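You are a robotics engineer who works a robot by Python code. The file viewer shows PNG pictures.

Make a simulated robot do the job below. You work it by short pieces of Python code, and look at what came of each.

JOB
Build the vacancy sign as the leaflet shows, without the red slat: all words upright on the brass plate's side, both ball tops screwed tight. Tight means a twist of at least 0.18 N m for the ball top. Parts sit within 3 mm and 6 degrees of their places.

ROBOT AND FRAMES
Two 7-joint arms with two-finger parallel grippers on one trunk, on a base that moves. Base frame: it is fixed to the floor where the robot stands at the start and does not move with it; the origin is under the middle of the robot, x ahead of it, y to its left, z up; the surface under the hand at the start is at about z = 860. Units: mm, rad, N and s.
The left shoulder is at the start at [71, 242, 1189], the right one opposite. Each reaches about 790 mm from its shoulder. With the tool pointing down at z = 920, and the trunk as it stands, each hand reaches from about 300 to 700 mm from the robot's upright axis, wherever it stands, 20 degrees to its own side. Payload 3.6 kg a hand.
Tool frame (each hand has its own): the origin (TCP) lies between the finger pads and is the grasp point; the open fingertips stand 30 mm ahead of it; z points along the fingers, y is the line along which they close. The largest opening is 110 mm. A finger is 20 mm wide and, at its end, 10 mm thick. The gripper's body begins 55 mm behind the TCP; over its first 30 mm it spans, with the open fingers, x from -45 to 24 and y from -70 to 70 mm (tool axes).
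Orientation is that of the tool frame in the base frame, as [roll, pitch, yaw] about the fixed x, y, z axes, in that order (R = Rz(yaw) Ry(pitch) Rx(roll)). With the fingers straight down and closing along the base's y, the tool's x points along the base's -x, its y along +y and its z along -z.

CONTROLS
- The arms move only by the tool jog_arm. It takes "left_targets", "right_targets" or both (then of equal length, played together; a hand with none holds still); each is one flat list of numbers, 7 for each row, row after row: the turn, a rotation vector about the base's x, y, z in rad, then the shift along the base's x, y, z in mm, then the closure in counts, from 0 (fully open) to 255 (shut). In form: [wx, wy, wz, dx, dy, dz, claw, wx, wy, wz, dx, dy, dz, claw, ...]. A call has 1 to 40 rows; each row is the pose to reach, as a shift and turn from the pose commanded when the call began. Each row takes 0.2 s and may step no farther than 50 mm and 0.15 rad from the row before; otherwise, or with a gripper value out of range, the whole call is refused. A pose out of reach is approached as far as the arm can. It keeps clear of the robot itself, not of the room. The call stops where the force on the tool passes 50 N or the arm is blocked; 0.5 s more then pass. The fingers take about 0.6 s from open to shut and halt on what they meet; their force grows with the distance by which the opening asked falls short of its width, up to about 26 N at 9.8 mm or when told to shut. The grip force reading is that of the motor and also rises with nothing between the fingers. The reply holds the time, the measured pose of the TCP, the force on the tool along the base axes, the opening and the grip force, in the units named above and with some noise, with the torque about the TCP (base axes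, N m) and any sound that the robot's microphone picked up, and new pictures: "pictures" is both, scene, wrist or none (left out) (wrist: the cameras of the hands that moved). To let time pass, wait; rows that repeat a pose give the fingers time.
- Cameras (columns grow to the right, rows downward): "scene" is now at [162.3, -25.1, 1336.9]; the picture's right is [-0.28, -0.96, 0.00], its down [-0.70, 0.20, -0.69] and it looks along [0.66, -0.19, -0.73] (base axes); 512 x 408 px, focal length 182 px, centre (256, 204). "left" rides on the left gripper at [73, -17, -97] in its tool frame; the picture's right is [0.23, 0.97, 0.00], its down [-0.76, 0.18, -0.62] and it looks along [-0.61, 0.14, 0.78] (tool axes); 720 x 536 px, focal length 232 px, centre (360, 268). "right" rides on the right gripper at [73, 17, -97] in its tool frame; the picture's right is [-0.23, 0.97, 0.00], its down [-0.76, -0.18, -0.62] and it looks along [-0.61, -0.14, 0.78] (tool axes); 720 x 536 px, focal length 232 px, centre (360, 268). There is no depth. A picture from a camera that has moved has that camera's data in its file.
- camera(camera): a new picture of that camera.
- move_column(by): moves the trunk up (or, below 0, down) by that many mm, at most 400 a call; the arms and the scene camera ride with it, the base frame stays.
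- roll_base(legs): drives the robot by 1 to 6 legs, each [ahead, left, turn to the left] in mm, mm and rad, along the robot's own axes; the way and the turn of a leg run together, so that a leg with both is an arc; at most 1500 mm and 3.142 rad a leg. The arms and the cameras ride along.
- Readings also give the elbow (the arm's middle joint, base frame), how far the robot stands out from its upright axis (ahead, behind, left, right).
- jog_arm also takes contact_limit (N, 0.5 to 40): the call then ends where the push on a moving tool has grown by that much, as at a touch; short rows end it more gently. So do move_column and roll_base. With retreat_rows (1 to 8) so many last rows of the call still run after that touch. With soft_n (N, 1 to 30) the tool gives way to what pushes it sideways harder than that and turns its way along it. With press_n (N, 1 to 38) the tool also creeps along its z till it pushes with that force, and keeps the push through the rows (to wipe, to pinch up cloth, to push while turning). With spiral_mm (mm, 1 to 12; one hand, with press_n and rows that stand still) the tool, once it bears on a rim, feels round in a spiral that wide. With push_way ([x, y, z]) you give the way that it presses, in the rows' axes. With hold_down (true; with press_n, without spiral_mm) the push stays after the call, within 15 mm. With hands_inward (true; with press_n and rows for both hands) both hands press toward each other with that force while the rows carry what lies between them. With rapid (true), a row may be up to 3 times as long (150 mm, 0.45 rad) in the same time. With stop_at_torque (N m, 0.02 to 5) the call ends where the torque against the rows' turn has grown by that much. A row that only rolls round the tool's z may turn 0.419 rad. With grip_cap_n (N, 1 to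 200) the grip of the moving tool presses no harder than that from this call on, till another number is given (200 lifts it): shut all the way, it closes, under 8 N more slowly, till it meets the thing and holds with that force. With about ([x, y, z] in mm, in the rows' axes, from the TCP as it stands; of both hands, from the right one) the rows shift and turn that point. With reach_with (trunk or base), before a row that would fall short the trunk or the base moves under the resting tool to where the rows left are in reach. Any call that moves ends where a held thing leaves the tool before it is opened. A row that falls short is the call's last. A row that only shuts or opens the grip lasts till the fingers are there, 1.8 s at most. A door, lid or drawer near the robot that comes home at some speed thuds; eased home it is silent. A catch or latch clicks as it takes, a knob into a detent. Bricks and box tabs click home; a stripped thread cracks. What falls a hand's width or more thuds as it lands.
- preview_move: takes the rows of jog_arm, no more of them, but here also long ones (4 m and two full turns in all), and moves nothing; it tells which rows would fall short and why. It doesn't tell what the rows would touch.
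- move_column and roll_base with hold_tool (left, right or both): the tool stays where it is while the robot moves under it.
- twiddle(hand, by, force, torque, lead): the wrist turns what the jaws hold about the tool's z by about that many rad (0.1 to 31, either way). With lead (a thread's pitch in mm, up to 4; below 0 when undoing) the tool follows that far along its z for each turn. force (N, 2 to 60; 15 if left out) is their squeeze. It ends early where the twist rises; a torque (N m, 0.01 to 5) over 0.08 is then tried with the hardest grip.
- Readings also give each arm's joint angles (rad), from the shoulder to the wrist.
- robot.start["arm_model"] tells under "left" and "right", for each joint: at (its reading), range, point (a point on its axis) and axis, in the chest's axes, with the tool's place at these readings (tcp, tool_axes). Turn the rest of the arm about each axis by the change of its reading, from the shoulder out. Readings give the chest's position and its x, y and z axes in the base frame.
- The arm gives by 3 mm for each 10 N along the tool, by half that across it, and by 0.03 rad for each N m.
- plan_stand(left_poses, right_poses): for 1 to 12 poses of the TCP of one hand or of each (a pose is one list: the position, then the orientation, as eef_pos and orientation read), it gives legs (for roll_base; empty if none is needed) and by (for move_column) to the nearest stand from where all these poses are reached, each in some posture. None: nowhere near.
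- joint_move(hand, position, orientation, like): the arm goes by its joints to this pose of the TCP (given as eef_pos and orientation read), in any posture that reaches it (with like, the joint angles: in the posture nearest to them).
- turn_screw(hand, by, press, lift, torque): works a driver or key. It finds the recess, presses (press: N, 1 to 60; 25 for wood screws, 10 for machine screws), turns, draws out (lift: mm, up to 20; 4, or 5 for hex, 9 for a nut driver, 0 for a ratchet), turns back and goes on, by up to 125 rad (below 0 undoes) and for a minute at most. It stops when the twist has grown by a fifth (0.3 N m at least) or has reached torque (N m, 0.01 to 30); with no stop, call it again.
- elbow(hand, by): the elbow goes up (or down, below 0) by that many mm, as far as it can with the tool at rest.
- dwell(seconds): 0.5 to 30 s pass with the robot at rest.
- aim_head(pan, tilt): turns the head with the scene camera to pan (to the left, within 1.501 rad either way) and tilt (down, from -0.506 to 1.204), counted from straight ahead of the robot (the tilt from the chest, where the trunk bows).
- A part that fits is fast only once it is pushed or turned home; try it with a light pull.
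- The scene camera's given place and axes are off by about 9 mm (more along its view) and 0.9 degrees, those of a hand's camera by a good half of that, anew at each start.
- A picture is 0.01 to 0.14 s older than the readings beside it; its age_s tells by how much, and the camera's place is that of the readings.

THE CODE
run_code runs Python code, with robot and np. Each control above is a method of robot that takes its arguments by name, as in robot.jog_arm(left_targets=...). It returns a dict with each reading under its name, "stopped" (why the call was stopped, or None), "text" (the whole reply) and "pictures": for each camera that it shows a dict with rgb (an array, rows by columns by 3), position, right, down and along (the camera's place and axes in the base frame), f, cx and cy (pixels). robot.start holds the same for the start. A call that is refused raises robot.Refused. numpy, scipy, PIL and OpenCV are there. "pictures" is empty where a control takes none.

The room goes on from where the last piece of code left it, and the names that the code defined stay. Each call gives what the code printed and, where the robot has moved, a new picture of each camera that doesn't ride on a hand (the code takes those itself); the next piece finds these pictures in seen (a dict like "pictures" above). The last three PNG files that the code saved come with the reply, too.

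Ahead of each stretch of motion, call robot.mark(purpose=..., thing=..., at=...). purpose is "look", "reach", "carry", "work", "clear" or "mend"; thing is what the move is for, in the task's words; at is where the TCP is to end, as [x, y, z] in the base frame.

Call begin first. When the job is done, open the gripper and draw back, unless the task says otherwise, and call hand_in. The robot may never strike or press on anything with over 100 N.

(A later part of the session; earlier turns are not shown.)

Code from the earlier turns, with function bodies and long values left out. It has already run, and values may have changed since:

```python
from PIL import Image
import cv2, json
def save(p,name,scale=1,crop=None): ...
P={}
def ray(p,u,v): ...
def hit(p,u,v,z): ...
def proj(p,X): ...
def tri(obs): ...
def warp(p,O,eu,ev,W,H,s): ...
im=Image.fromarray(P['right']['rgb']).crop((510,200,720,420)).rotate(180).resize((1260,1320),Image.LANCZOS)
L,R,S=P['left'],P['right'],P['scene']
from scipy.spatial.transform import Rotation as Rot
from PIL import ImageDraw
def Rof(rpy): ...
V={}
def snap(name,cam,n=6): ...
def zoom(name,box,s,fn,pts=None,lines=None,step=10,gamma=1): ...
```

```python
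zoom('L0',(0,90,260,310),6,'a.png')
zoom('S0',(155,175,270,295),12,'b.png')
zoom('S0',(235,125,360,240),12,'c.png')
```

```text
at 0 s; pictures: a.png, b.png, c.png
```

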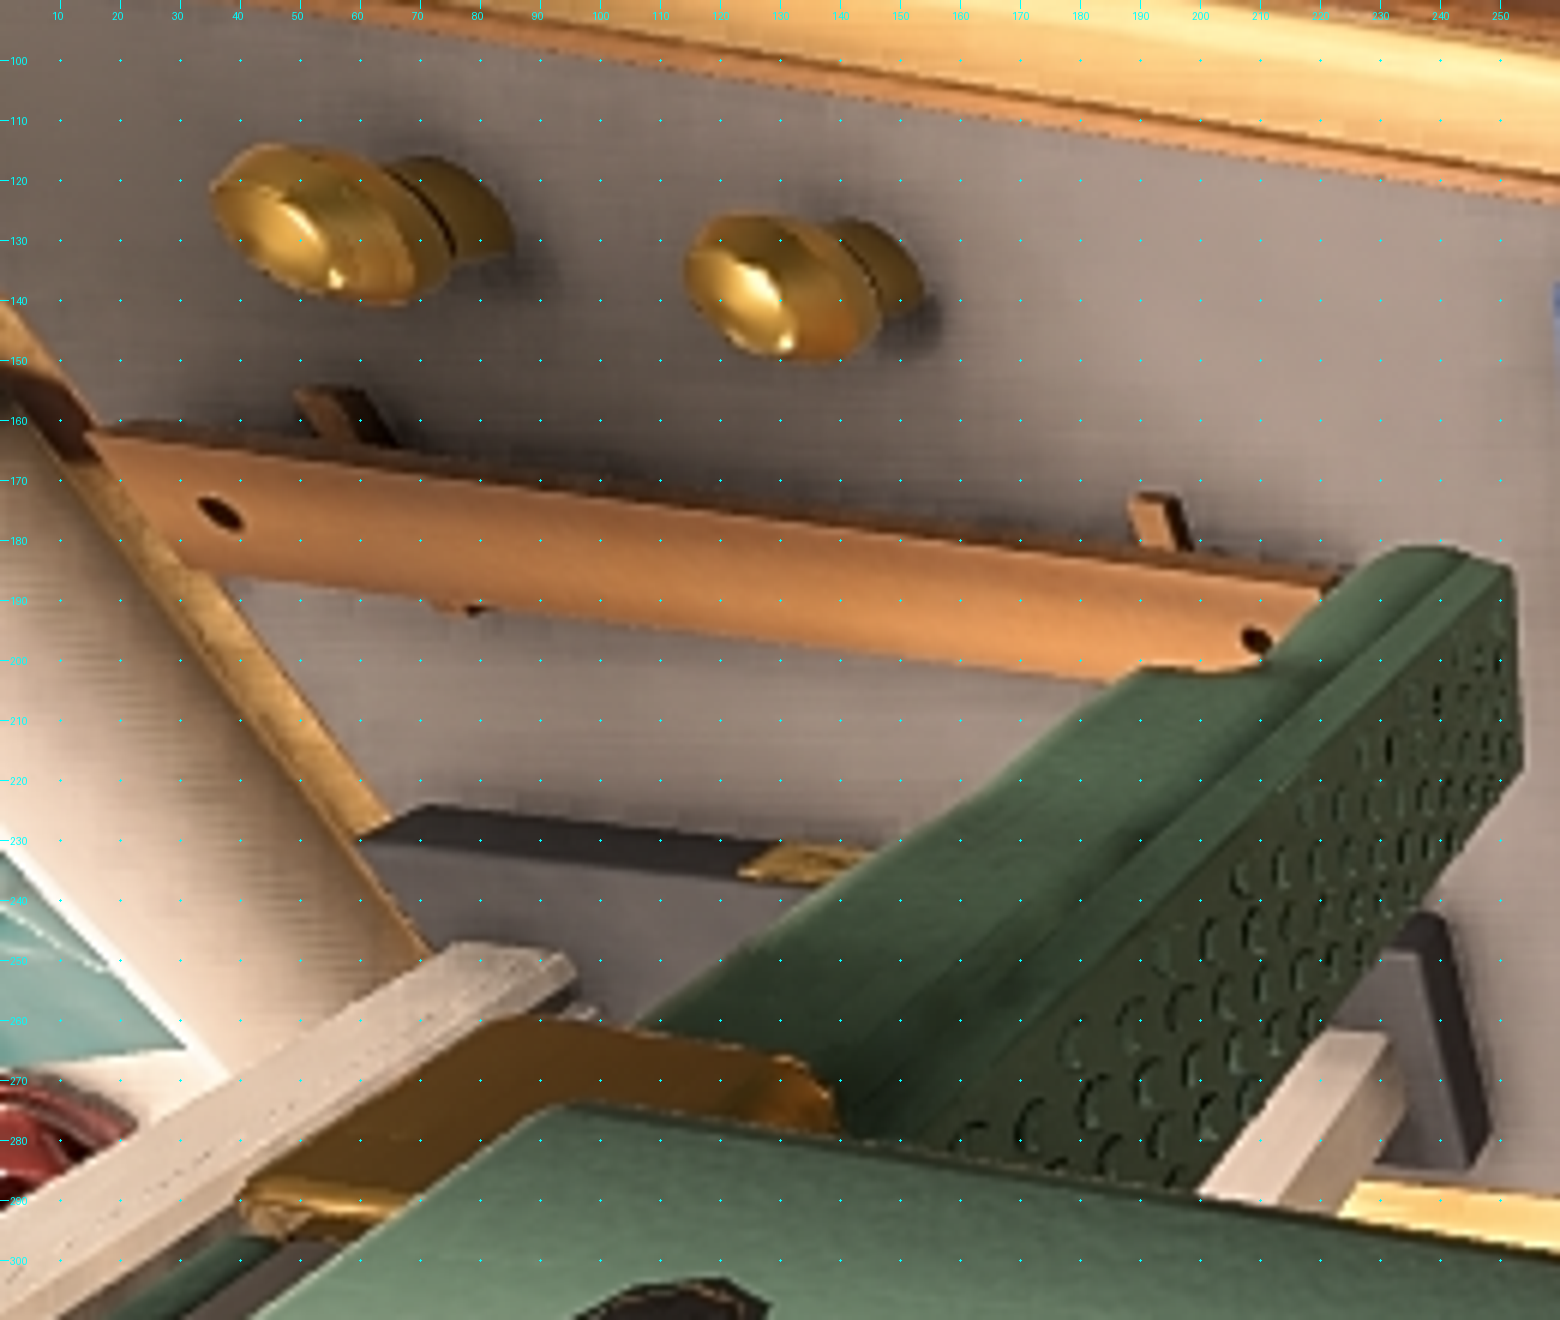

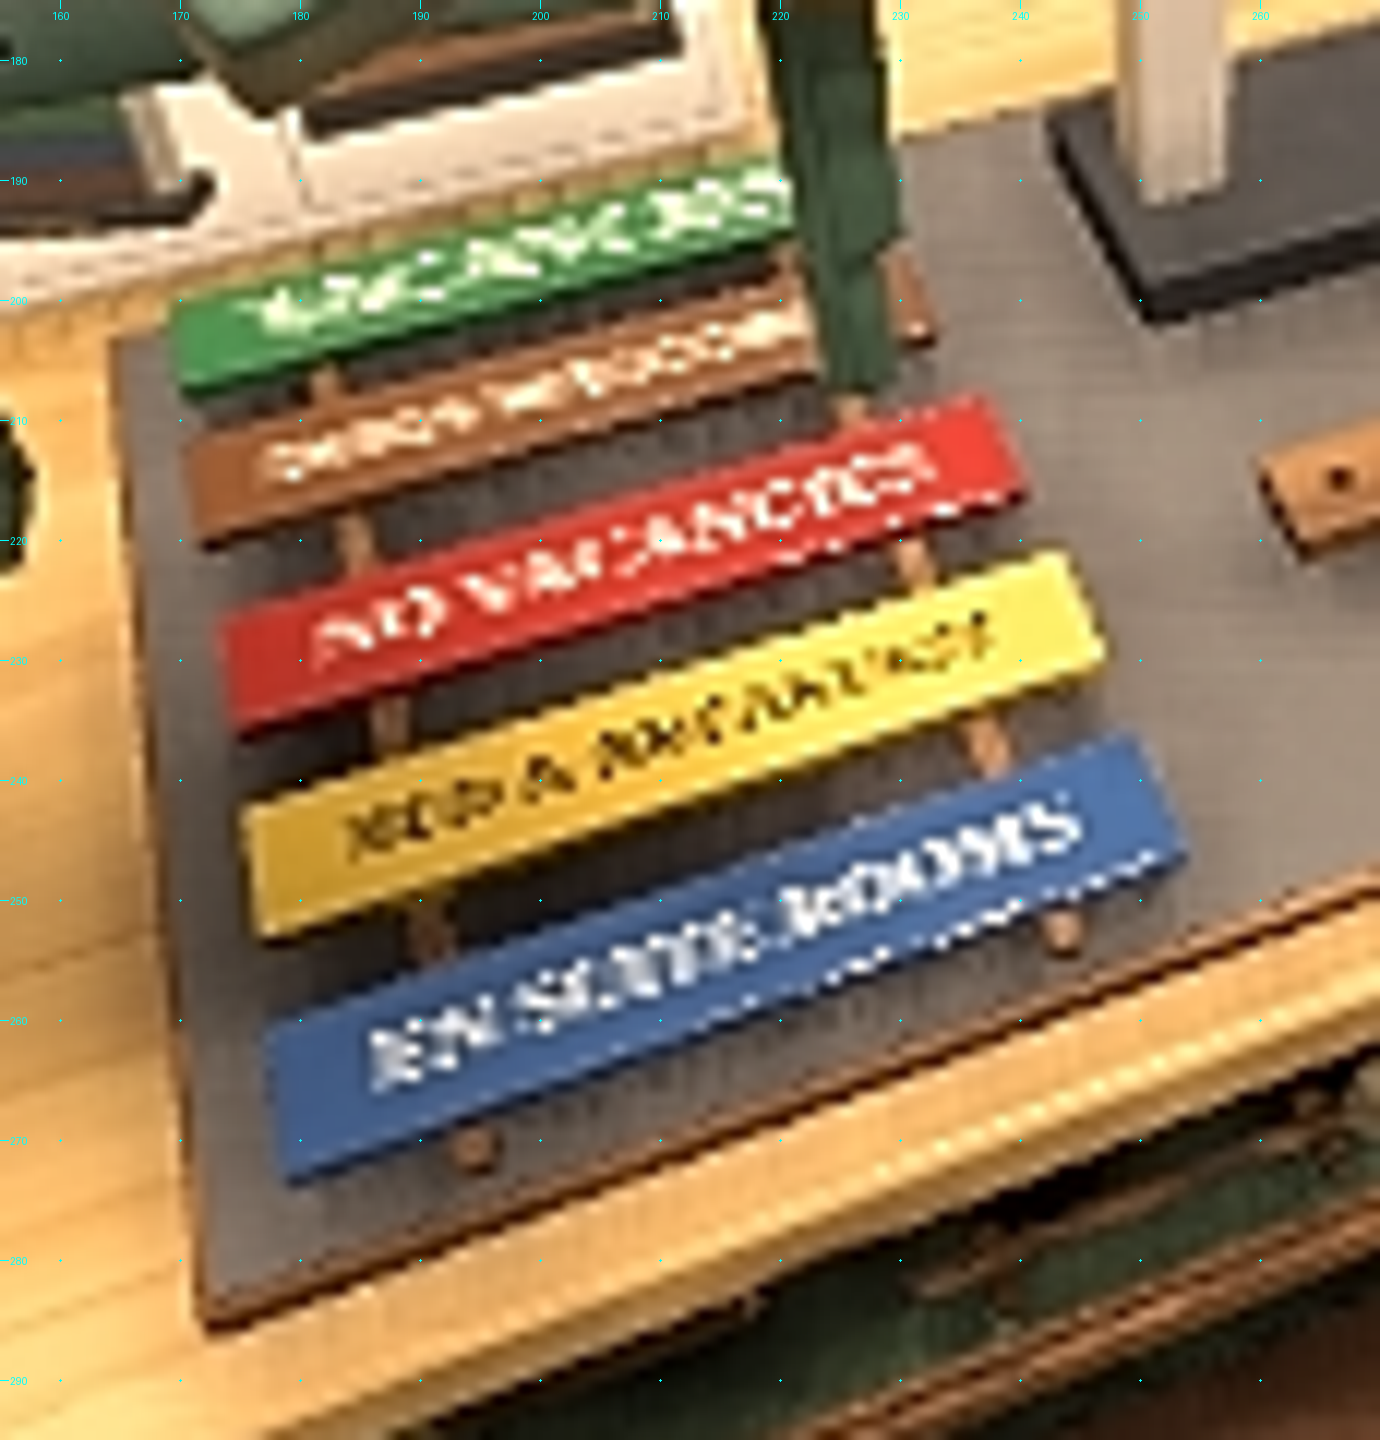

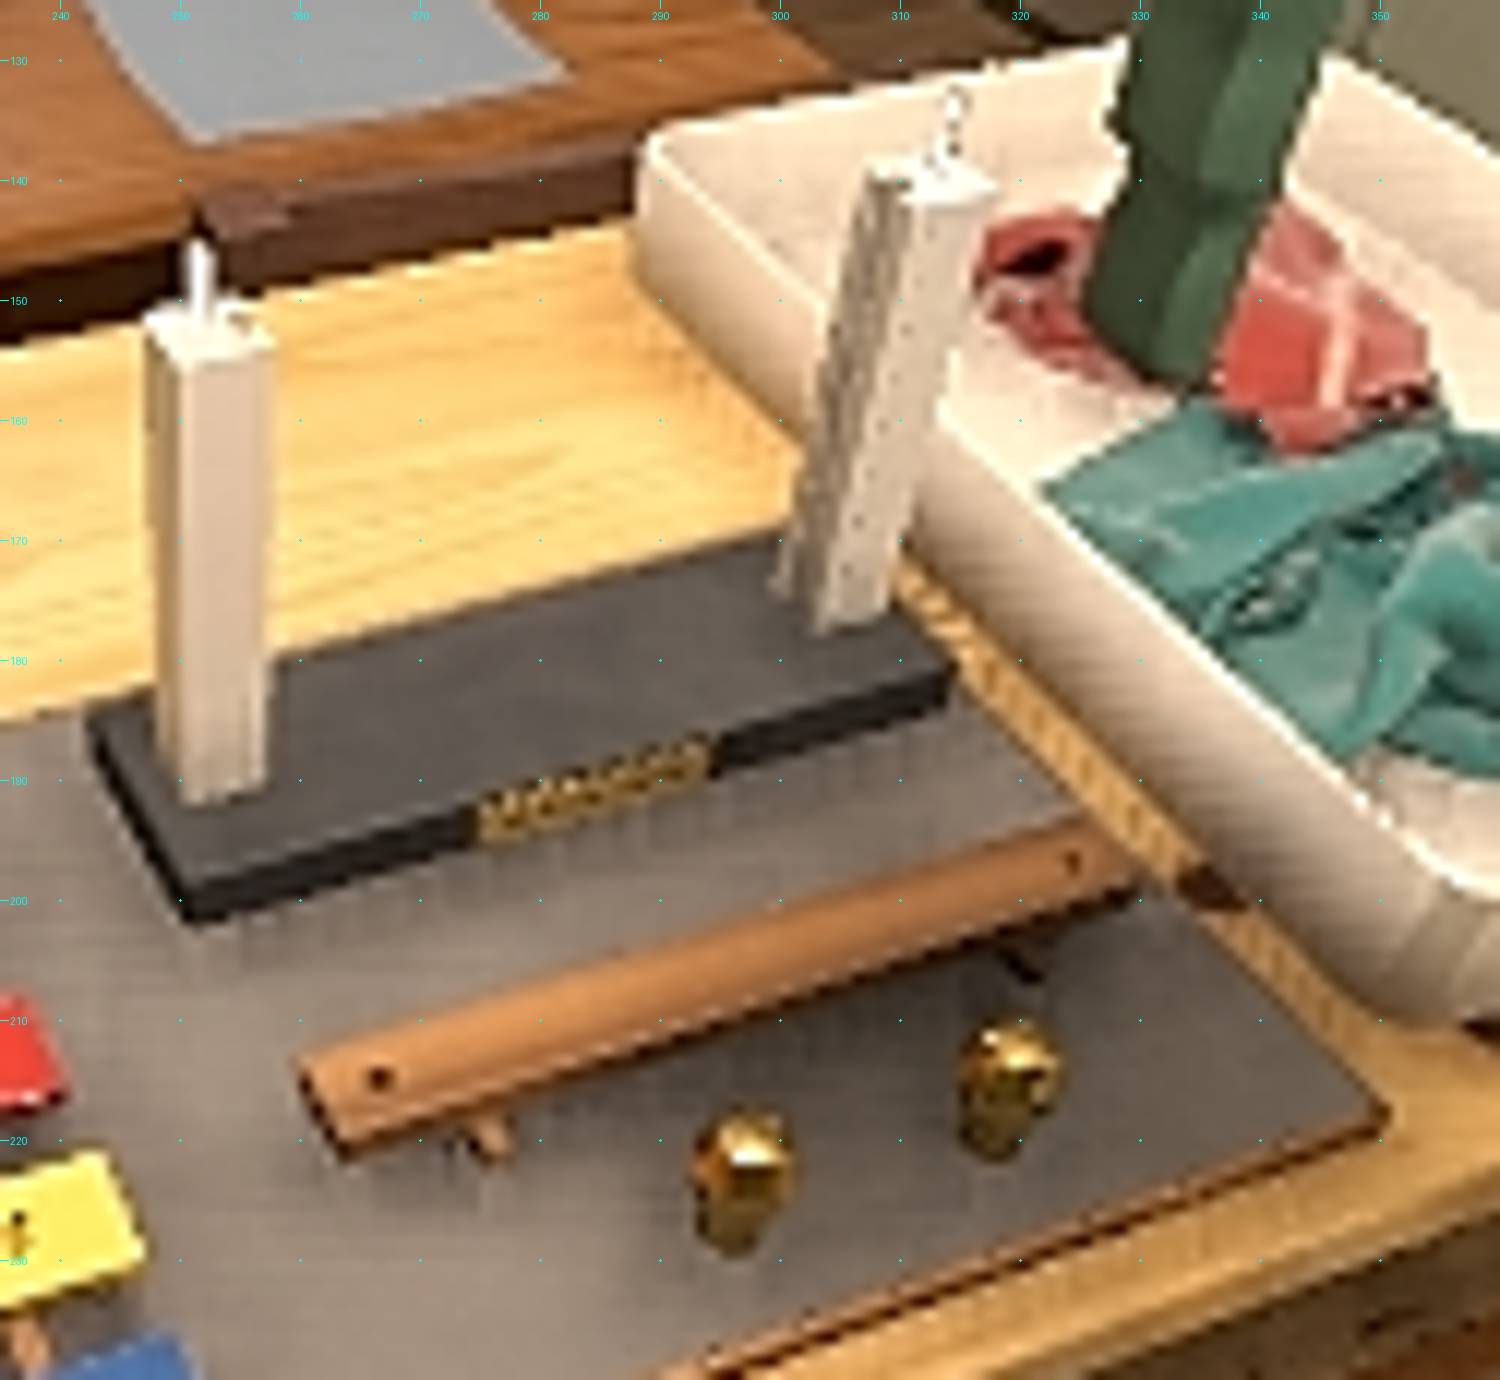

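```python
from scipy.optimize import least_squares
PR={}  # name:(prior,sigma)
def addp(n,v,s): PR[n]=(v,s)
for c,sp,sr in [('scene',7,0.012),('left',4,0.008),('right',4,0.008)]:
    for i in range(3): addp(f'{c}_t{i}',0,sp); addp(f'{c}_r{i}',0,sr)
    addp(f'{c}_f',0,0.01); addp(f'{c}_k',0,0.01); addp(f'{c}_cx',0,0.5); addp(f'{c}_cy',0,0.5)
for n,x in zip(['blue','yellow','red','brown','green'],[435,490,550,605,660]):
    addp(n+'_x',x,100);addp(n+'_y',0,100);addp(n+'_a',0,1)
for n,v,s in [('sz',885,50),('sL',200,50),('sW',36,20),('sT',6,5),('bd_x',540,100),('bd_y',-150,100),('bd_a',0,1),('bd_L',550,100),('bd_W',300,100),('bd_z',864,4),
 ('rl_x',520,100),('rl_y',-280,100),('rl_a',0,1),('rl_L',240,50),('rl_W',30,20),('rl_T',8,5),('rl_z',890,50),('hs',107,20),
 ('sg_x',650,100),('sg_y',-270,100),('sg_a',0,1),('sg_L',270,100),('sg_W',80,50),('sg_z',885,50),('p_in',92,20),('p_out',118,20),('p_d',13,10),('p_top',1030,50),('g_w',4,3),('g_b',100,10),('st_h',20,10)]: addp(n,v,s)
Q={n:v for n,(v,s) in PR.items()}
def fr(q,n,x,y,z):
    a=q[n+'_a'];c,s=np.cos(a),np.sin(a)
    return np.array([q[n+'_x']+c*x-s*y,q[n+'_y']+s*x+c*y,z])
SG={'N':-1,'F':1,'L':1,'R':-1}
def pt(q,key):
    k=key.split('.');n=k[0]
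    if n in('blue','yellow','red','brown','green'):
        return fr(q,n,SG[k[1][0]]*q['sW']/2,SG[k[1][1]]*q['sL']/2,q['sz']-(q['sT'] if len(k)>2 else 0))
    if n=='bd': return fr(q,n,SG[k[1][0]]*q['bd_W']/2,SG[k[1][1]]*q['bd_L']/2,q['bd_z'])
    if n=='rl': return fr(q,n,SG[k[1][0]]*q['rl_W']/2,SG[k[1][1]]*q['rl_L']/2,q['rl_z']-(q['rl_T'] if len(k)>2 else 0))
    if n=='hole': return fr(q,'rl',0,SG[k[1]]*q['hs'],q['rl_z'])
    if n=='sg': return fr(q,n,SG[k[1][0]]*q['sg_W']/2,SG[k[1][1]]*q['sg_L']/2,q['bd_z'] if len(k)>2 else q['sg_z'])
    if n=='post': # post.L.N.in.top
        z=q['p_top'] if k[4]=='top' else q['sg_z']
        return fr(q,'sg',SG[k[2]]*q['p_d'],SG[k[1]]*q['p_'+k[3]],z)
    if n=='grv': # grv.L.N.in|b.top
        z=q['p_top'] if k[4]=='top' else q['sg_z']
        return fr(q,'sg',SG[k[2]]*q['g_w'],SG[k[1]]*(q['p_in'] if k[3]=='in' else q['g_b']),z)
    if n=='stud': return fr(q,'sg',0,SG[k[1]]*q['hs'],q['p_top']+(q['st_h'] if k[2]=='top' else 0))
    if n in EXT: return EXT[n](q,k)
    return np.array([q[key+'_x'],q[key+'_y'],q[key+'_z']])
EXT={}
def camof(q,vn):
    p=V[vn];c=p['cam']
    R0=np.stack([p['right'],p['down'],p['along']],1)
    U,_,Wt=np.linalg.svd(R0);R0=U@Wt
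    r=np.array([q[f'{c}_r{i}']+q.get(f'{vn}_r{i}',0) for i in range(3)]);t=np.array([q[f'{c}_t{i}']+q.get(f'{vn}_t{i}',0) for i in range(3)])
    return (np.array(p['position'])+R0@t,R0@Rot.from_rotvec(r).as_matrix(),p['f']*(1+q[c+'_f']),q[c+'_k'],np.array([p['cx']+q[c+'_cx'],p['cy']+q[c+'_cy']]))
def pj(cam,X):
    o,R,f,k,c=cam;Y=(np.array(X)-o)@R;n=Y[...,:2]/Y[...,2:3]
    return c+f*n*(1+k*np.sum(n*n,-1,keepdims=True))
def rayc(cam,u,v):
    o,R,f,k,c=cam;m=(np.array([u,v])-c)/f;n=m.copy()
    for i in range(10): n=m/(1+k*n@n)
    d=R@np.array([n[0],n[1],1]);return o,d/np.linalg.norm(d)
def hitc(vn,u,v,z):
    o,d=rayc(camof(Q,vn),u,v);return o+d*(z-o[2])/d[2]
OBS=[]
def ob(vn,org,s,d,sig=0.5):
    for k,(x,y) in d.items():
        OBS[:]=[o for o in OBS if not(o[0]==vn and o[1]==k)]
        OBS.append((vn,k,np.array([org[0]+x/s,org[1]+y/s]),sig))
def free(n,X,s=100):
    for a,v in zip('xyz',X): addp(n+'_'+a,v,s);Q[n+'_'+a]=v
free('ballL',[455,-250,895]);free('ballR',[460,-330,895])
ob('L0',(240,120),7,{'blue.NR':(135,126),'blue.NL':(1238,287),'blue.FL':(1189,473),'blue.FR':(158,330),'yellow.NR':(160,449),'yellow.NL':(1149,577),'yellow.FL':(1112,732),'yellow.FR':(182,616),'red.NR':(196,718),'red.NL':(1085,820),'red.FL':(1054,946),'red.FR':(213,853),'brown.NR':(243,952),'brown.NL':(1039,1035),'brown.FL':(1012,1138),'brown.FR':(254,1063),'green.NR':(258,1123),'green.NL':(995,1189),'green.FL':(971,1280),'green.FR':(269,1215),'bd.NL':(1358,190),'bd.FL':(1033,1268)})
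ob('R0',(460,50),6,{'blue.NR':(135,506),'blue.NL':(1055,184),'blue.FL':(1003,354),'blue.FR':(135,644),'yellow.NR':(131,727),'yellow.NL':(963,463),'yellow.FL':(921,605),'yellow.FR':(133,848),'red.NR':(135,917),'red.NL':(888,697),'red.FL':(853,817),'red.FR':(137,1016),'brown.NL':(837,904),'brown.FL':(806,1000),'green.NL':(789,1060),'green.FL':(764,1146),'bd.NL':(1128,63),'bd.FL':(793,1130)})
ob('R0',(280,150),7,{'bd.NR':(64,290),'rl.NR':(272,567),'rl.FR':(310,650),'rl.NL':(1177,281),'hole.L':(1116,356),'hole.R':(344,595),'sg.NR':(386,834),'sg.NR.b':(388,802),'post.R.N.out.bot':(449,896),'post.R.N.in.bot':(524,877),'post.L.N.in.bot':(1116,721),'post.L.N.out.bot':(1200,698)})
ob('R0',(280,150),7,{'ballL':(796,215),'ballR':(486,320)},1)
ob('L0',(0,90),6,{'rl.NR':(84,432),'rl.FR':(187,569),'hole.R':(220,514),'hole.L':(1256,640),'rl.NL':(1319,588),'sg.NR':(356,838),'sg.NR.b':(425,803),'sg.NL':(1416,952),'sg.NL.b':(1444,913),'sg.FL':(1469,1168),'sg.FL.b':(1492,1132),'post.L.N.out.bot':(1386,1035),'post.R.N.out.bot':(457,941),'post.R.N.in.bot':(562,952)},0.7)
ob('L0',(0,90),6,{'ballL':(783,289),'ballR':(332,224)},1)
ob('S0',(155,175),12,{'blue.NL':(286,1178),'blue.FL':(264,1028),'blue.FR':(1133,731),'blue.NR':(1190,846),'yellow.FL':(243,807),'yellow.NL':(260,936),'yellow.FR':(1060,550),'yellow.NR':(1108,651),'red.FL':(218,615),'red.NL':(235,727),'red.FR':(987,394),'red.NR':(1029,484),'brown.FL':(186,442),'brown.NL':(200,538),'brown.NR':(938,330),'green.FL':(167,307),'green.NL':(180,390),'bd.NL':(200,1324),'bd.FL':(110,338)},0.6)
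ob('S0',(235,125),12,{'bd.NR':(1392,1108),'rl.NL':(342,1144),'rl.FL':(299,1061),'hole.L':(379,1078),'hole.R':(1074,860),'sg.NL':(186,892),'sg.NL.b':(190,928),'sg.FL':(85,712),'sg.NR':(957,665),'post.L.N.out.bot':(188,806),'post.L.N.in.bot':(265,789),'post.R.N.in.bot':(817,637),'post.R.N.out.bot':(885,619),'post.L.N.out.top':(184,366),'post.L.N.in.top':(277,345),'post.L.F.out.top':(143,316),'post.R.N.out.top':(997,188),'post.R.N.in.top':(918,206),'post.R.F.in.top':(868,166),'stud.L.top':(198,243),'stud.R.top':(958,92)},0.7)
ob('S0',(235,125),12,{'ballL':(745,1162),'ballR':(1010,1070)},1)
EDG=[] # (view,keyA,keyB,pts(n,2),sig)
XRES=[]
def resid(q,detail=False):
    cams={};pts={};out=[];det=[]
    def C(v):
        if v not in cams: cams[v]=camof(q,v)
        return cams[v]
    def X(k):
        if k not in pts: pts[k]=pt(q,k)
        return pts[k]
    for vn,k,uv,s in OBS:
        e=pj(C(vn),X(k))-uv;out.append(e/s);det.append((vn,k,e))
    for vn,a,b,uv,s in EDG:
        o,R,f,kk,c=C(vn);m=(uv-c)/f;n=m.copy()
        for i in range(4): n=m/(1+kk*np.sum(n*n,1,keepdims=True))
        l=np.cross((X(a)-o)@R,(X(b)-o)@R);e=f*(n@l[:2]+l[2])/np.hypot(l[0],l[1])
        out.append(e/s);det.append((vn,a+'-'+b,e))
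    for fn in XRES: out.append(np.atleast_1d(fn(q)))
    return det if detail else np.concatenate(out)
def solve(names=None,show=1.2):
    global SD
    for n in PR: Q.setdefault(n,PR[n][0])
    names=names or list(PR);p0=np.array([PR[n][0] for n in names]);sg=np.array([PR[n][1] for n in names])
    def F(x):
        q=dict(Q);q.update(zip(names,p0+x*sg));r=resid(q)
        r=np.sign(r)*np.sqrt(2*4*(np.sqrt(1+r*r/4)-1))
        return np.concatenate([r,x])
    s=least_squares(F,(np.array([Q[n] for n in names])-p0)/sg,x_scale='jac',max_nfev=15,diff_step=None)
    Q.update(zip(names,p0+s.x*sg));SD=dict(zip(names,np.sqrt(np.diag(np.linalg.inv(s.jac.T@s.jac)))*sg))
    print('cost',round(2*s.cost,1),'n',len(s.fun)-len(names))
    for vn,k,e in resid(Q,True):
        if np.sqrt(np.mean(e*e))>show: print('  big',vn,k,np.round(e[:4],1))
def showq(pref=None):
    print('; '.join(f"{n}={Q[n]:.{4 if PR[n][1]<=1 and abs(Q[n])<1 else 1}f}±{SD.get(n,0):.2g}" for n in PR if pref is None or n.startswith(tuple(pref))))
import time;t=time.time();solve(show=0.8);showq();print(time.time()-t)
```

```text
cost 67.9 n 224
  big L0 sg.NR [-1.3  0.5]
  big L0 post.L.N.out.bot [ 1.6 -0.3]
  big L0 post.R.N.out.bot [ 1.2 -0.2]
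scene_t0=5.4±3.6; scene_r0=0.0051±0.0059; scene_t1=-1.0±3.8; scene_r1=0.0096±0.0054; scene_t2=6.8±5; scene_r2=0.0010±0.0042; scene_f=0.0049±0.0074; scene_k=0.0034±0.0092; scene_cx=-0.1023±0.48; scene_cy=-0.0132±0.48; left_t0=2.7±3; left_r0=-0.0062±0.0044; left_t1=1.0±3; left_r1=0.0097±0.0049; left_t2=5.1±3; left_r2=-0.0033±0.0045; left_f=0.0057±0.0074; left_k=0.0030±0.003; left_cx=-0.0165±0.47; left_cy=0.0003±0.49; right_t0=-2.4±3.1; right_r0=0.0037±0.0056; right_t1=-1.3±3.2; right_r1=-0.0049±0.0051; right_t2=-4.9±3.2; right_r2=-0.0011±0.0045; right_f=-0.0128±0.0071; right_k=-0.0054±0.0031; right_cx=0.1031±0.49; right_cy=-0.0244±0.48; blue_x=433.9±3.6; blue_y=-4.1±3.2; blue_a=0.1032±0.0056; yellow_x=492.7±3.9; yellow_y=-0.0±3.3; yellow_a=0.1025±0.0059; red_x=552.9±4.3; red_y=6.1±3.5; red_a=0.0997±0.0062; brown_x=617.5±4.9; brown_y=16.0±3.7; brown_a=0.1021±0.0072; green_x=674.5±5.4; green_y=21.5±3.8; green_a=0.1031±0.008; sz=879.8±3.5; sL=204.6±2.3; sW=35.7±0.49; sT=6.0±5; bd_x=567.1±4.5; bd_y=-150.5±3.5; bd_a=0.1040±0.0053; bd_L=566.3±6.1; bd_W=302.9±3.6; bd_z=865.7±3.5; rl_x=531.6±4.2; rl_y=-287.8±3.7; rl_a=0.1030±0.0061; rl_L=256.1±3.1; rl_W=29.7±0.87; rl_T=8.0±5; rl_z=883.6±3.5; hs=111.1±1.4; sg_x=659.3±5.3; sg_y=-276.1±3.9; sg_a=0.1009±0.0063; sg_L=266.4±3.2; sg_W=84.0±1.7; sg_z=886.6±3.5; p_in=97.1±1.3; p_out=122.4±1.5; p_d=12.5±0.78; p_top=1036.8±2.9; g_w=4.0±3; g_b=100.0±10; st_h=24.3±1.9; ballL_x=461.5±3.9; ballL_y=-255.0±3.7; ballL_z=891.0±4.1; ballR_x=469.5±4; ballR_y=-335.8±4.3; ballR_z=891.1±4.1
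3.0565552711486816
at 0 s; pictures: none, as the robot has not moved
```

```python
A=0.103
def Rz(a): return Rot.from_rotvec([0,0,a]).as_matrix()
def Ry(a): return Rot.from_rotvec([0,a,0]).as_matrix()
def Rx(a): return Rot.from_rotvec([a,0,0]).as_matrix()
RD=np.array([[0,1,0],[1,0,0],[0,0,-1.]]).T  # tool x=+y, y=+x, z=down
def rpy(R): return Rot.from_matrix(R).as_euler('xyz').tolist()
def pose(p,R): return [float(x) for x in p]+rpy(R)
Rdown=Rz(A)@RD; Rfwd=Rz(A)@Ry(-np.pi/2)@RD
lp=[pose([615,41,899],Rdown),pose([672,46,899],Rdown),pose([431,21,899],Rdown),pose([570,-85,1090],Rfwd)]
rp=[pose([595,-135,1120],Rdown),pose([662,-301,1120],Rdown),pose([662,-301,935],Rdown),pose([532,-288,900],Rdown),pose([461,-255,905],Rdown),pose([648,-165,1120],Rdown),pose([670,-387,1120],Rdown)]
print(robot.plan_stand(left_poses=lp,right_poses=rp))
AM=robot.start['arm_model']
def fk(h,q):
    m=AM[h];R=np.eye(3);t=np.zeros(3);pts=[];axs=[]
    for i in range(7):
        p=np.array(m['point'][i]);a=np.array(m['axis'][i]);a=a/np.linalg.norm(a)
        pts.append(R@p+t);axs.append(R@a)
        Ri=Rot.from_rotvec(a*(q[i]-m['at'][i])).as_matrix()
        t=t+R@(p-Ri@p);R=R@Ri
    return R@np.array(m['tcp'])+t,R@np.array(m['tool_axes']).T,np.array(pts),np.array(axs)
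def ik(h,q,p,R,chest,it=30):
    cp,cR=chest;p=cR.T@(np.array(p)-cp);R=cR.T@R;q=np.array(q,float);rg=np.array(AM[h]['range'])
    for i in range(it):
        x,Rc,pts,axs=fk(h,q)
        e=np.r_[(p-x)/300,Rot.from_matrix(R@Rc.T).as_rotvec()]
        if np.linalg.norm(e)<1e-4: break
        J=np.r_[np.cross(axs,x-pts).T/300,axs.T]
        q=np.clip(q+J.T@np.linalg.solve(J@J.T+1e-4*np.eye(6),e),rg[:,0],rg[:,1])
    return q,np.linalg.norm(e),cR@pts[3]+cp
def track(h,q,poses,chest):
    cp,cR=chest
    for p,R in poses:
        x,Rc,_,_=fk(h,q);x=cR@x+cp;Rc=cR@Rc;w=Rot.from_matrix(R@Rc.T).as_rotvec()
        for s in np.linspace(0,1,13)[1:]: q,e,el=ik(h,q,x+(np.array(p)-x)*s,Rot.from_rotvec(w*s).as_matrix()@Rc,chest)
        print(h,np.round(p),np.round(q,2),round(e,3),np.round(el))
    return q
c0=(np.array(robot.start['chest position']),np.array(robot.start['chest axes']).T)
for b in [(100,-110,A)]:
    ch=(np.array([b[0],b[1],0])+Rz(b[2])@c0[0],Rz(b[2])@c0[1])
    track('left',AM['left']['at'],[([615,41,980],Rdown),([615,41,899],Rdown),([570,-85,1090],Rfwd),([431,21,899],Rdown),([570,-85,1090],Rfwd),([672,46,899],Rdown)],ch)
    track('right',AM['right']['at'],[([595,-135,1160],Rdown),([662,-301,1120],Rdown),([662,-301,935],Rdown),([461,-255,905],Rdown),([670,-387,1120],Rdown)],ch)
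print('table edge',[np.round(hitc('S0',u/3,v/3,860)) for u,v in [(210,1003),(1308,575),(292,647)]])
print('base front',[np.round(hitc('L0',400,30,z)) for z in (100,300,500,700)],[np.round(hitc('S0',275,366,z)) for z in (100,300,500,700)])
def tric(obs):
    A_=np.zeros((3,3));b=np.zeros(3)
    for vn,u,v in obs:
        o,d=rayc(camof(Q,vn),u,v);M=np.eye(3)-np.outer(d,d);A_+=M;b+=M@o
    X=np.linalg.solve(A_,b);return np.round(X,1),[np.round(pj(camof(Q,vn),X)-[u,v],1) for vn,u,v in obs]
print('knee',tric([('L0',838/2,68/2),('R0',765/2,44/2)]))
print('leaflet foot',hitc('R0',701,222,860),hitc('S0',218,186,860),'2',tric([('R0',708,371),('S0',340/3,370/3)]))
```

```text
{'stopped': None, 'text': 'legs: [[75.0, -75.0, 0.0]]\nby: -100.0', 'legs': [[75.0, -75.0, 0.0]], 'by': -100.0, 'pictures': {}}
left [615  41 980] [ 1.51  0.39 -1.33  1.5   2.1  -2.13  0.23] 0.0 [ 430.  260. 1134.]
left [615  41 899] [ 1.33  0.37 -1.31  1.44  1.86 -2.    0.11] 0.0 [ 418.  253. 1082.]
left [ 570  -85 1090] [ 1.43  0.12 -1.69  2.09  0.76 -2.63  1.07] 0.0 [ 443.  178. 1096.]
left [431  21 899] [ 0.95  0.49 -1.15  2.2   2.02 -2.53  0.9 ] 0.0 [349. 284. 999.]
left [ 570  -85 1090] [ 1.53  0.1  -1.77  2.09  0.93 -2.71  1.26] 0.0 [ 451.  174. 1124.]
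left [672  46 899] [ 1.53  0.25 -1.59  1.09  1.97 -1.72 -0.19] 0.0 [ 444.  219. 1132.]
right [ 595 -135 1160] [ 2.26  0.35 -1.82  1.51 -1.67  1.89 -1.09] 0.0 [ 466. -394. 1339.]
right [ 662 -301 1120] [ 2.24  0.67 -2.    1.48 -1.75  1.86 -1.46] 0.0 [ 444. -491. 1309.]
right [ 662 -301  935] [ 1.87  0.7  -2.01  1.54 -1.86  1.47 -1.21] 0.0 [ 468. -496. 1215.]
right [ 461 -255  905] [ 1.82  0.81 -2.06  2.32 -2.22  1.45 -0.45] 0.0 [ 451. -524. 1200.]
right [ 670 -387 1120] [ 2.29  0.82 -2.08  1.43 -1.79  1.89 -1.67] 0.0 [ 419. -530. 1303.]
table edge [array([345., 320., 860.]), array([ 466., -847.,  860.]), array([696., 358., 860.])]
base front [array([182., 107., 100.]), array([211.,  88., 300.]), array([240.,  68., 500.]), array([269.,  49., 700.])] [array([ 185., -146.,  100.]), array([ 181., -127.,  300.]), array([ 178., -109.,  500.]), array([175., -90., 700.])]
knee (array([ 996.9, -722.1, 5832.6]), [array([-0.6,  3.8]), array([-1. , -3.7])])
leaflet foot [701.54089822 361.55401963 860.        ] [734.49684415 -49.85746642 860.        ] 2 (array([ 846.1,  226.1, 1090.7]), [array([-0.2, -0.2]), array([-0.1, -0.1])])
at 0 s; pictures: scene
```

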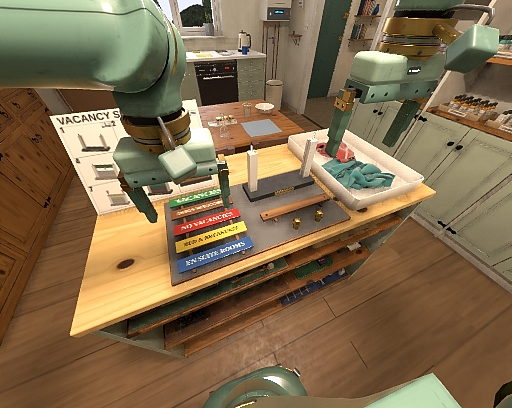

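```python
robot.mark(purpose='reach',thing='brown slat',at=[494,-48,1117])
r=robot.roll_base(legs=[[80,-105,0.103]])
print(r['text'])
last=r
for n,c in [('S1','scene'),('L1','left'),('R1','right')]: snap(n,c)
save(V['L1'],'a.png',2);save(V['R1'],'b.png',2)
ch=(np.array(r['chest position']),np.array(r['chest axes']).T)
for ya in (0,-0.2,-0.4):
    track('left',AM['left']['at'],[([615,41,899],Rdown),([580,-72,1100],Rz(ya)@Rfwd)],ch)
    track('right',AM['right']['at'],[([590,-125,1170],Rz(ya)@Rdown)],ch)
```

```text
time: 2.2
left_eef_pos: [494.5, -45.4, 1119.1]
left_orientation: [-3.14, -0.002, -3.037]
left_wrist_force: [0.0, -0.3, 0.4]
left_moment: [-0.01, -0.01, -0.02]
left_opening: 109.8
left_grasp_force: 0.0
left_joint angles: [2.149, 0.265, -1.681, 1.761, 2.557, -1.819, 2.03]
left_elbow: [405.9, 229.5, 1317.0]
right_eef_pos: [518.6, -351.0, 1192.6]
right_orientation: [-3.14, 0.0, -3.039]
right_wrist_force: [0.0, -1.3, -0.3]
right_moment: [0.03, -0.04, -0.02]
right_opening: 110.1
right_grasp_force: 0.1
right_joint angles: [2.627, 1.0, -2.059, 1.932, -1.752, 2.101, -3.011]
right_elbow: [331.4, -568.2, 1330.3]
trunk travel left (down, up): [-305.0, 458.0]
robot x, y, heading: [85.5, -100.0, 0.108]
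stands out: [469.0, 328.0, 350.0, 565.0]
chest position: [137.2, -95.5, 1192.4]
chest axes: [[0.9844, 0.1027, -0.1432], [-0.1038, 0.9946, -0.0002], [0.1424, 0.015, 0.9897]]
head pan, tilt: [-0.284, 0.812]
left [615  41 899] [ 1.38  0.32 -1.38  1.35  1.87 -1.93  0.05] 0.0 [ 412.  248. 1095.]
left [ 580  -72 1100] [ 1.51  0.14 -1.71  2.04  0.73 -2.48  1.02] 0.0 [ 434.  194. 1122.]
right [ 590 -125 1170] [ 2.27  0.32 -1.83  1.44 -1.67  1.92 -1.14] 0.0 [ 451. -378. 1344.]
left [615  41 899] [ 1.38  0.32 -1.38  1.35  1.87 -1.93  0.05] 0.0 [ 412.  248. 1095.]
left [ 580  -72 1100] [ 1.45  0.28 -1.66  2.14  0.39 -2.06  0.69] 0.0 [ 421.  234. 1107.]
right [ 590 -125 1170] [ 2.26  0.32 -1.82  1.44 -1.67  1.93 -0.94] 0.0 [ 451. -379. 1343.]
left [615  41 899] [ 1.38  0.32 -1.38  1.35  1.87 -1.93  0.05] 0.0 [ 412.  248. 1095.]
left [ 580  -72 1100] [ 1.34  0.41 -1.54  2.2   0.16 -1.63  0.39] 0.0 [ 397.  273. 1082.]
right [ 590 -125 1170] [ 2.26  0.33 -1.82  1.44 -1.68  1.93 -0.74] 0.0 [ 452. -379. 1341.]
at 2 s; pictures: scene, a.png, b.png
```

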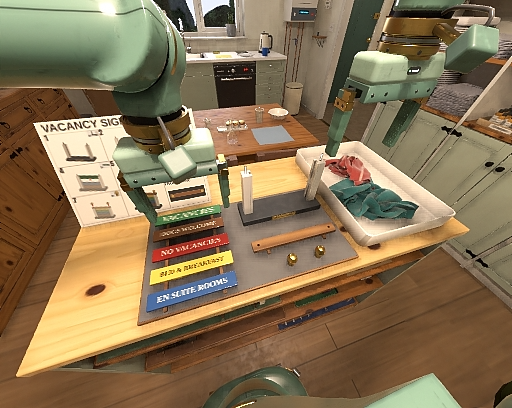

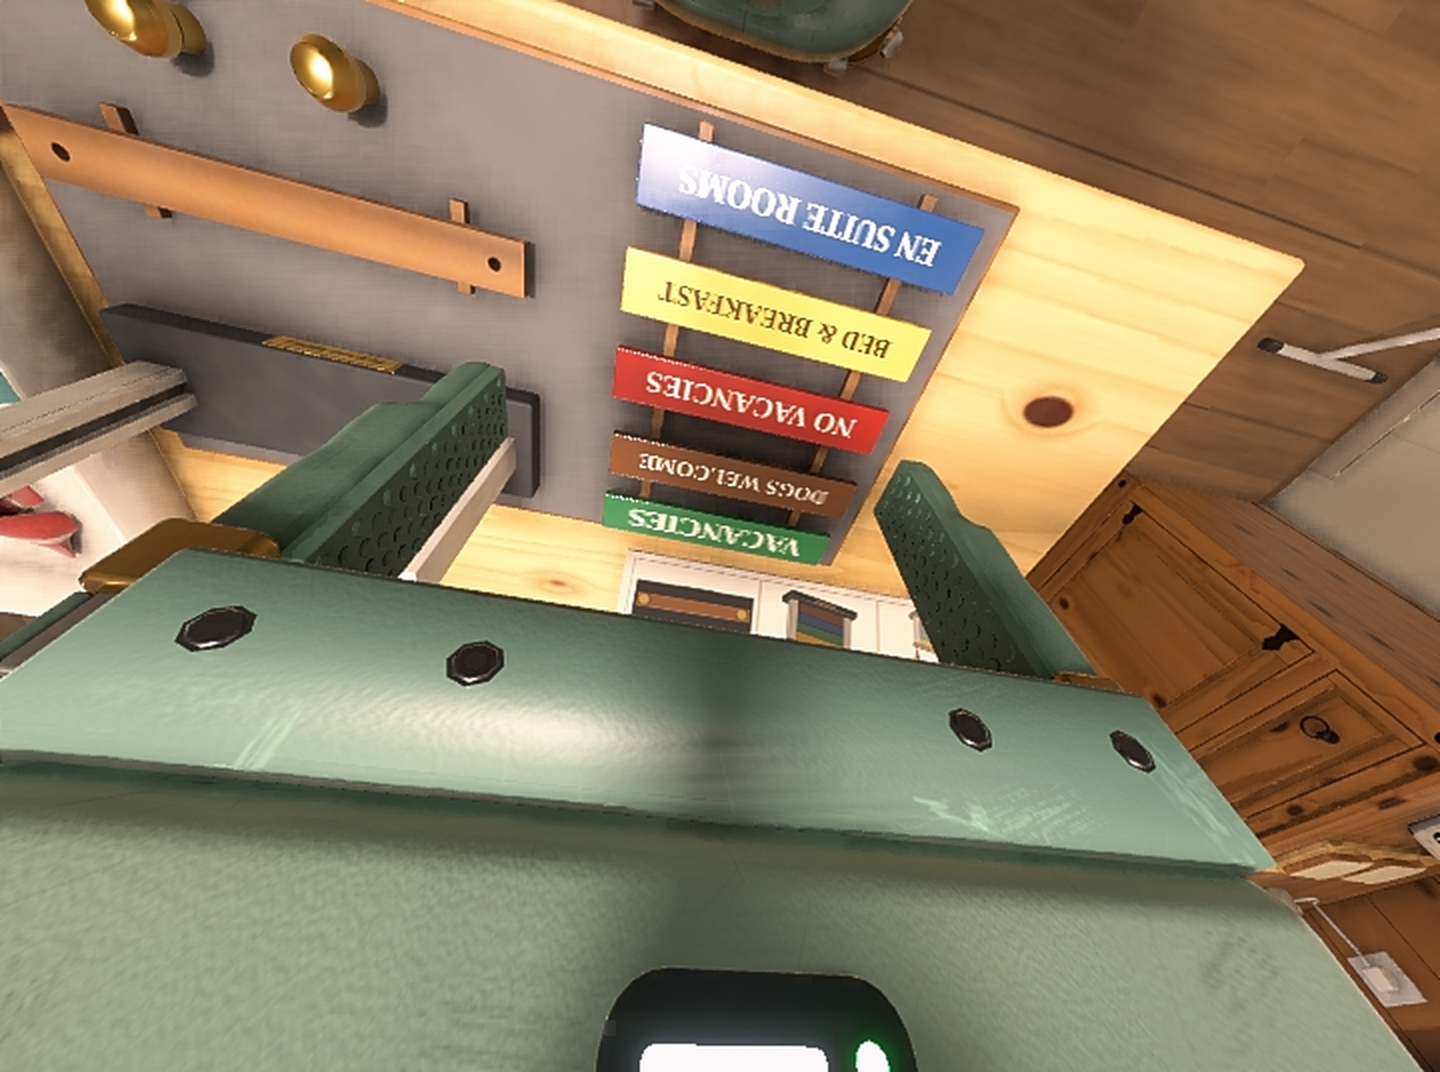

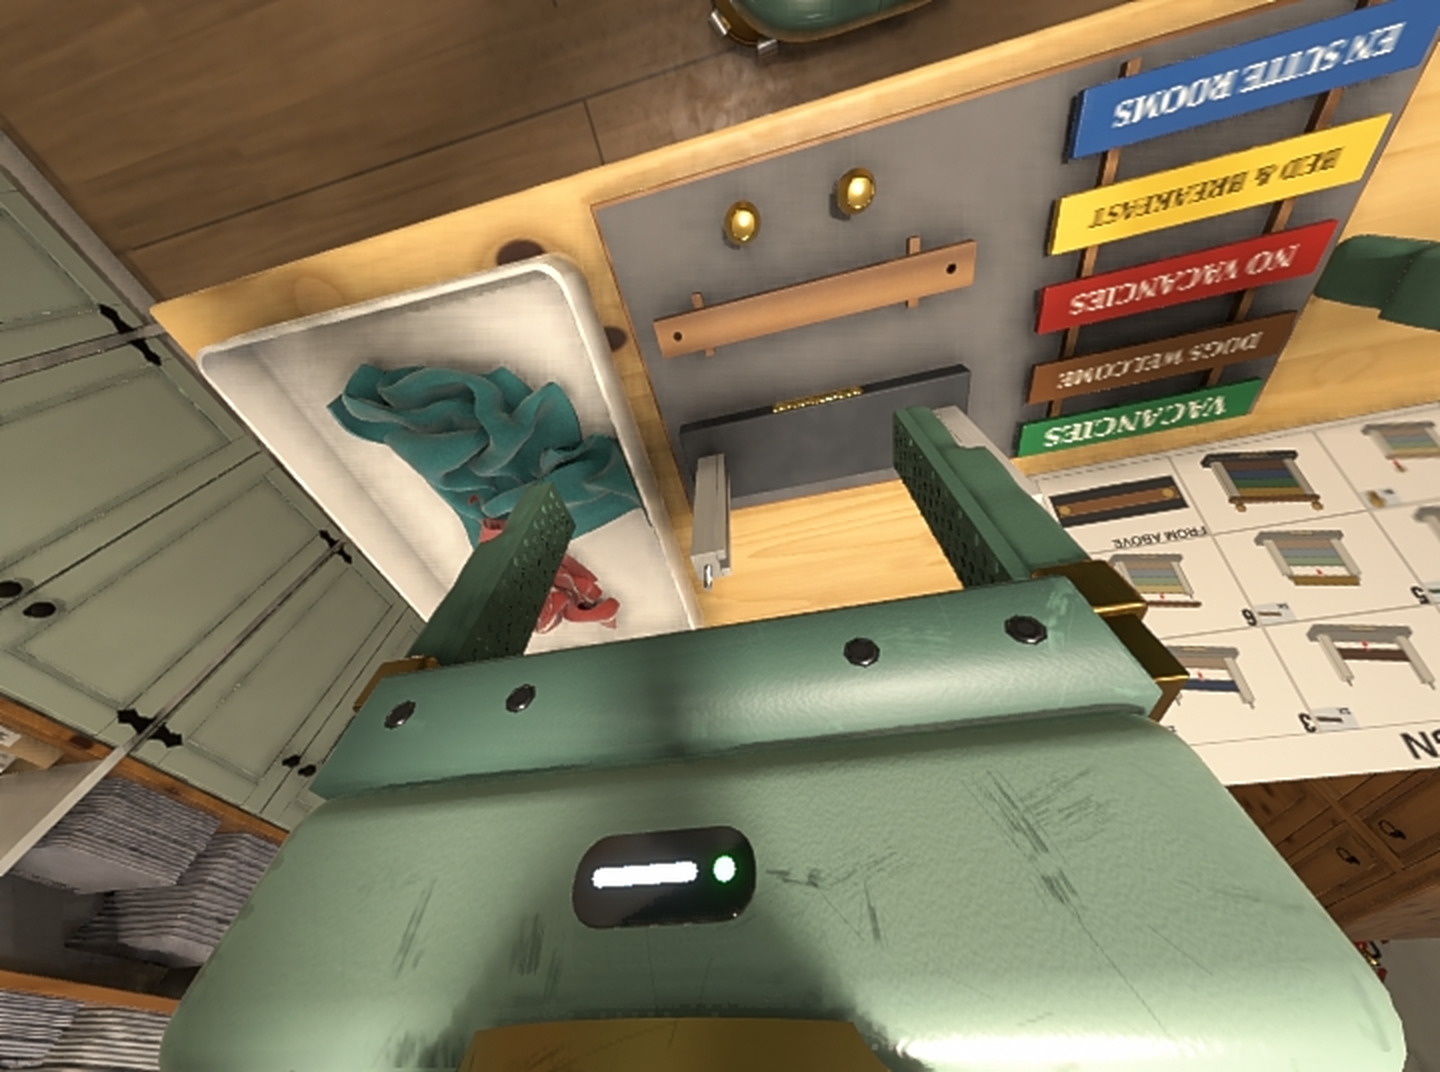

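```python
for vn,rr,h in [('L0',robot.start,'left'),('L1',last,'left'),('R0',robot.start,'right'),('R1',last,'right')]:
    p=V[vn];Rt=Rof(rr[h+'_orientation']);print(vn,p['position'],np.round(Rt.T@(p['position']-rr[h+'_eef_pos']),1),np.round(Rt.T@p['right'],4),np.round(Rt.T@p['along'],4))
print(V['S1']['position'],V['S1']['right'],seen['scene']['position'],last['pictures']['scene']['position'])
for a,b in [('L0','L1'),('R0','R1'),('S0','S1')]:
    Ra=np.stack([V[a][k] for k in('right','down','along')],1);Rb=np.stack([V[b][k] for k in('right','down','along')],1)
    D=Rb@Ra.T;print(Rot.from_matrix(D).as_rotvec(),V[b]['position']-Rz(Rot.from_matrix(D).as_rotvec()[2])@V[a]['position'])
SL=['blue','yellow','red','brown','green']
def ring(n,suf=''): return [(f'{n}.{a}{suf}',f'{n}.{b}{suf}') for a,b in [('NL','NR'),('NR','FR'),('FR','FL'),('FL','NL')]]
def postedges(s):
    o=[f'post.{s}.N.out',f'post.{s}.N.in',f'grv.{s}.N.in',f'grv.{s}.N.b',f'grv.{s}.F.b',f'grv.{s}.F.in',f'post.{s}.F.in',f'post.{s}.F.out']
    return [(o[i]+'.top',o[(i+1)%8]+'.top') for i in range(8)]+[(k+'.top',k+'.bot') for k in o if k.startswith('post')]+[(f'stud.{s}.top',f'stud.{s}.bot')]
def alledges(): return sum([ring(n) for n in SL+['bd','rl','sg']],[])+postedges('L')+postedges('R')
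def over(vn,box,s,fn,edges=None,**kw):
    cam=camof(Q,vn);ls=[]
    for a,b in (alledges() if edges is None else edges):
        X=np.linspace(pt(Q,a),pt(Q,b),8);ok=((X-cam[0])@cam[1])[:,2]>30;U=pj(cam,X)
        ls+=[(U[i],U[i+1]) for i in range(7) if ok[i] and ok[i+1]]
    zoom(vn,box,s,fn,lines=ls,**kw)
over('L1',(0,0,520,330),3,'a.png',step=20);over('R1',(280,0,720,330),3,'b.png',step=20)
Image.fromarray(V['R1']['rgb'].astype(np.uint8)).crop((500,190,720,410)).rotate(180).resize((1320,1320),Image.LANCZOS).save('c.png')
```

```text
L0 [ 339.4   -3.3 1214.9] [ 73.  -13.6 -97.4] [2.271e-01 9.738e-01 1.000e-04] [-0.606   0.1413  0.7828]
L1 [ 422.9  -70.7 1216.4] [ 74.  -17.8 -97.1] [ 0.2281  0.9736 -0.0011] [-0.6085  0.1434  0.7806]
R0 [ 331.8 -279.6 1290. ] [ 72.6  14.4 -96.5] [-0.2245  0.9745 -0.0015] [-0.6065 -0.1385  0.7829]
R1 [ 445.1 -342.5 1290.8] [ 72.2  15.8 -98.2] [-0.2262  0.974  -0.0031] [-0.6066 -0.1385  0.7829]
[ 249.5 -109.2 1336.9] [-1.794e-01 -9.838e-01  2.000e-04] [ 249.5 -109.2 1336.9] [ 249.5 -109.2 1336.9]
[-8.85632723e-05 -2.24200244e-03  1.05927421e-01] [  85.05345202 -103.30306764    1.5       ]
[ 0.00045024 -0.00040461  0.10337664] [ 86.21869528 -98.63198421   0.8       ]
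[-0.00027754 -0.00028452  0.10396931] [  85.47147988 -101.07937271    0.        ]
at 2 s; pictures: a.png, b.png, c.png
```

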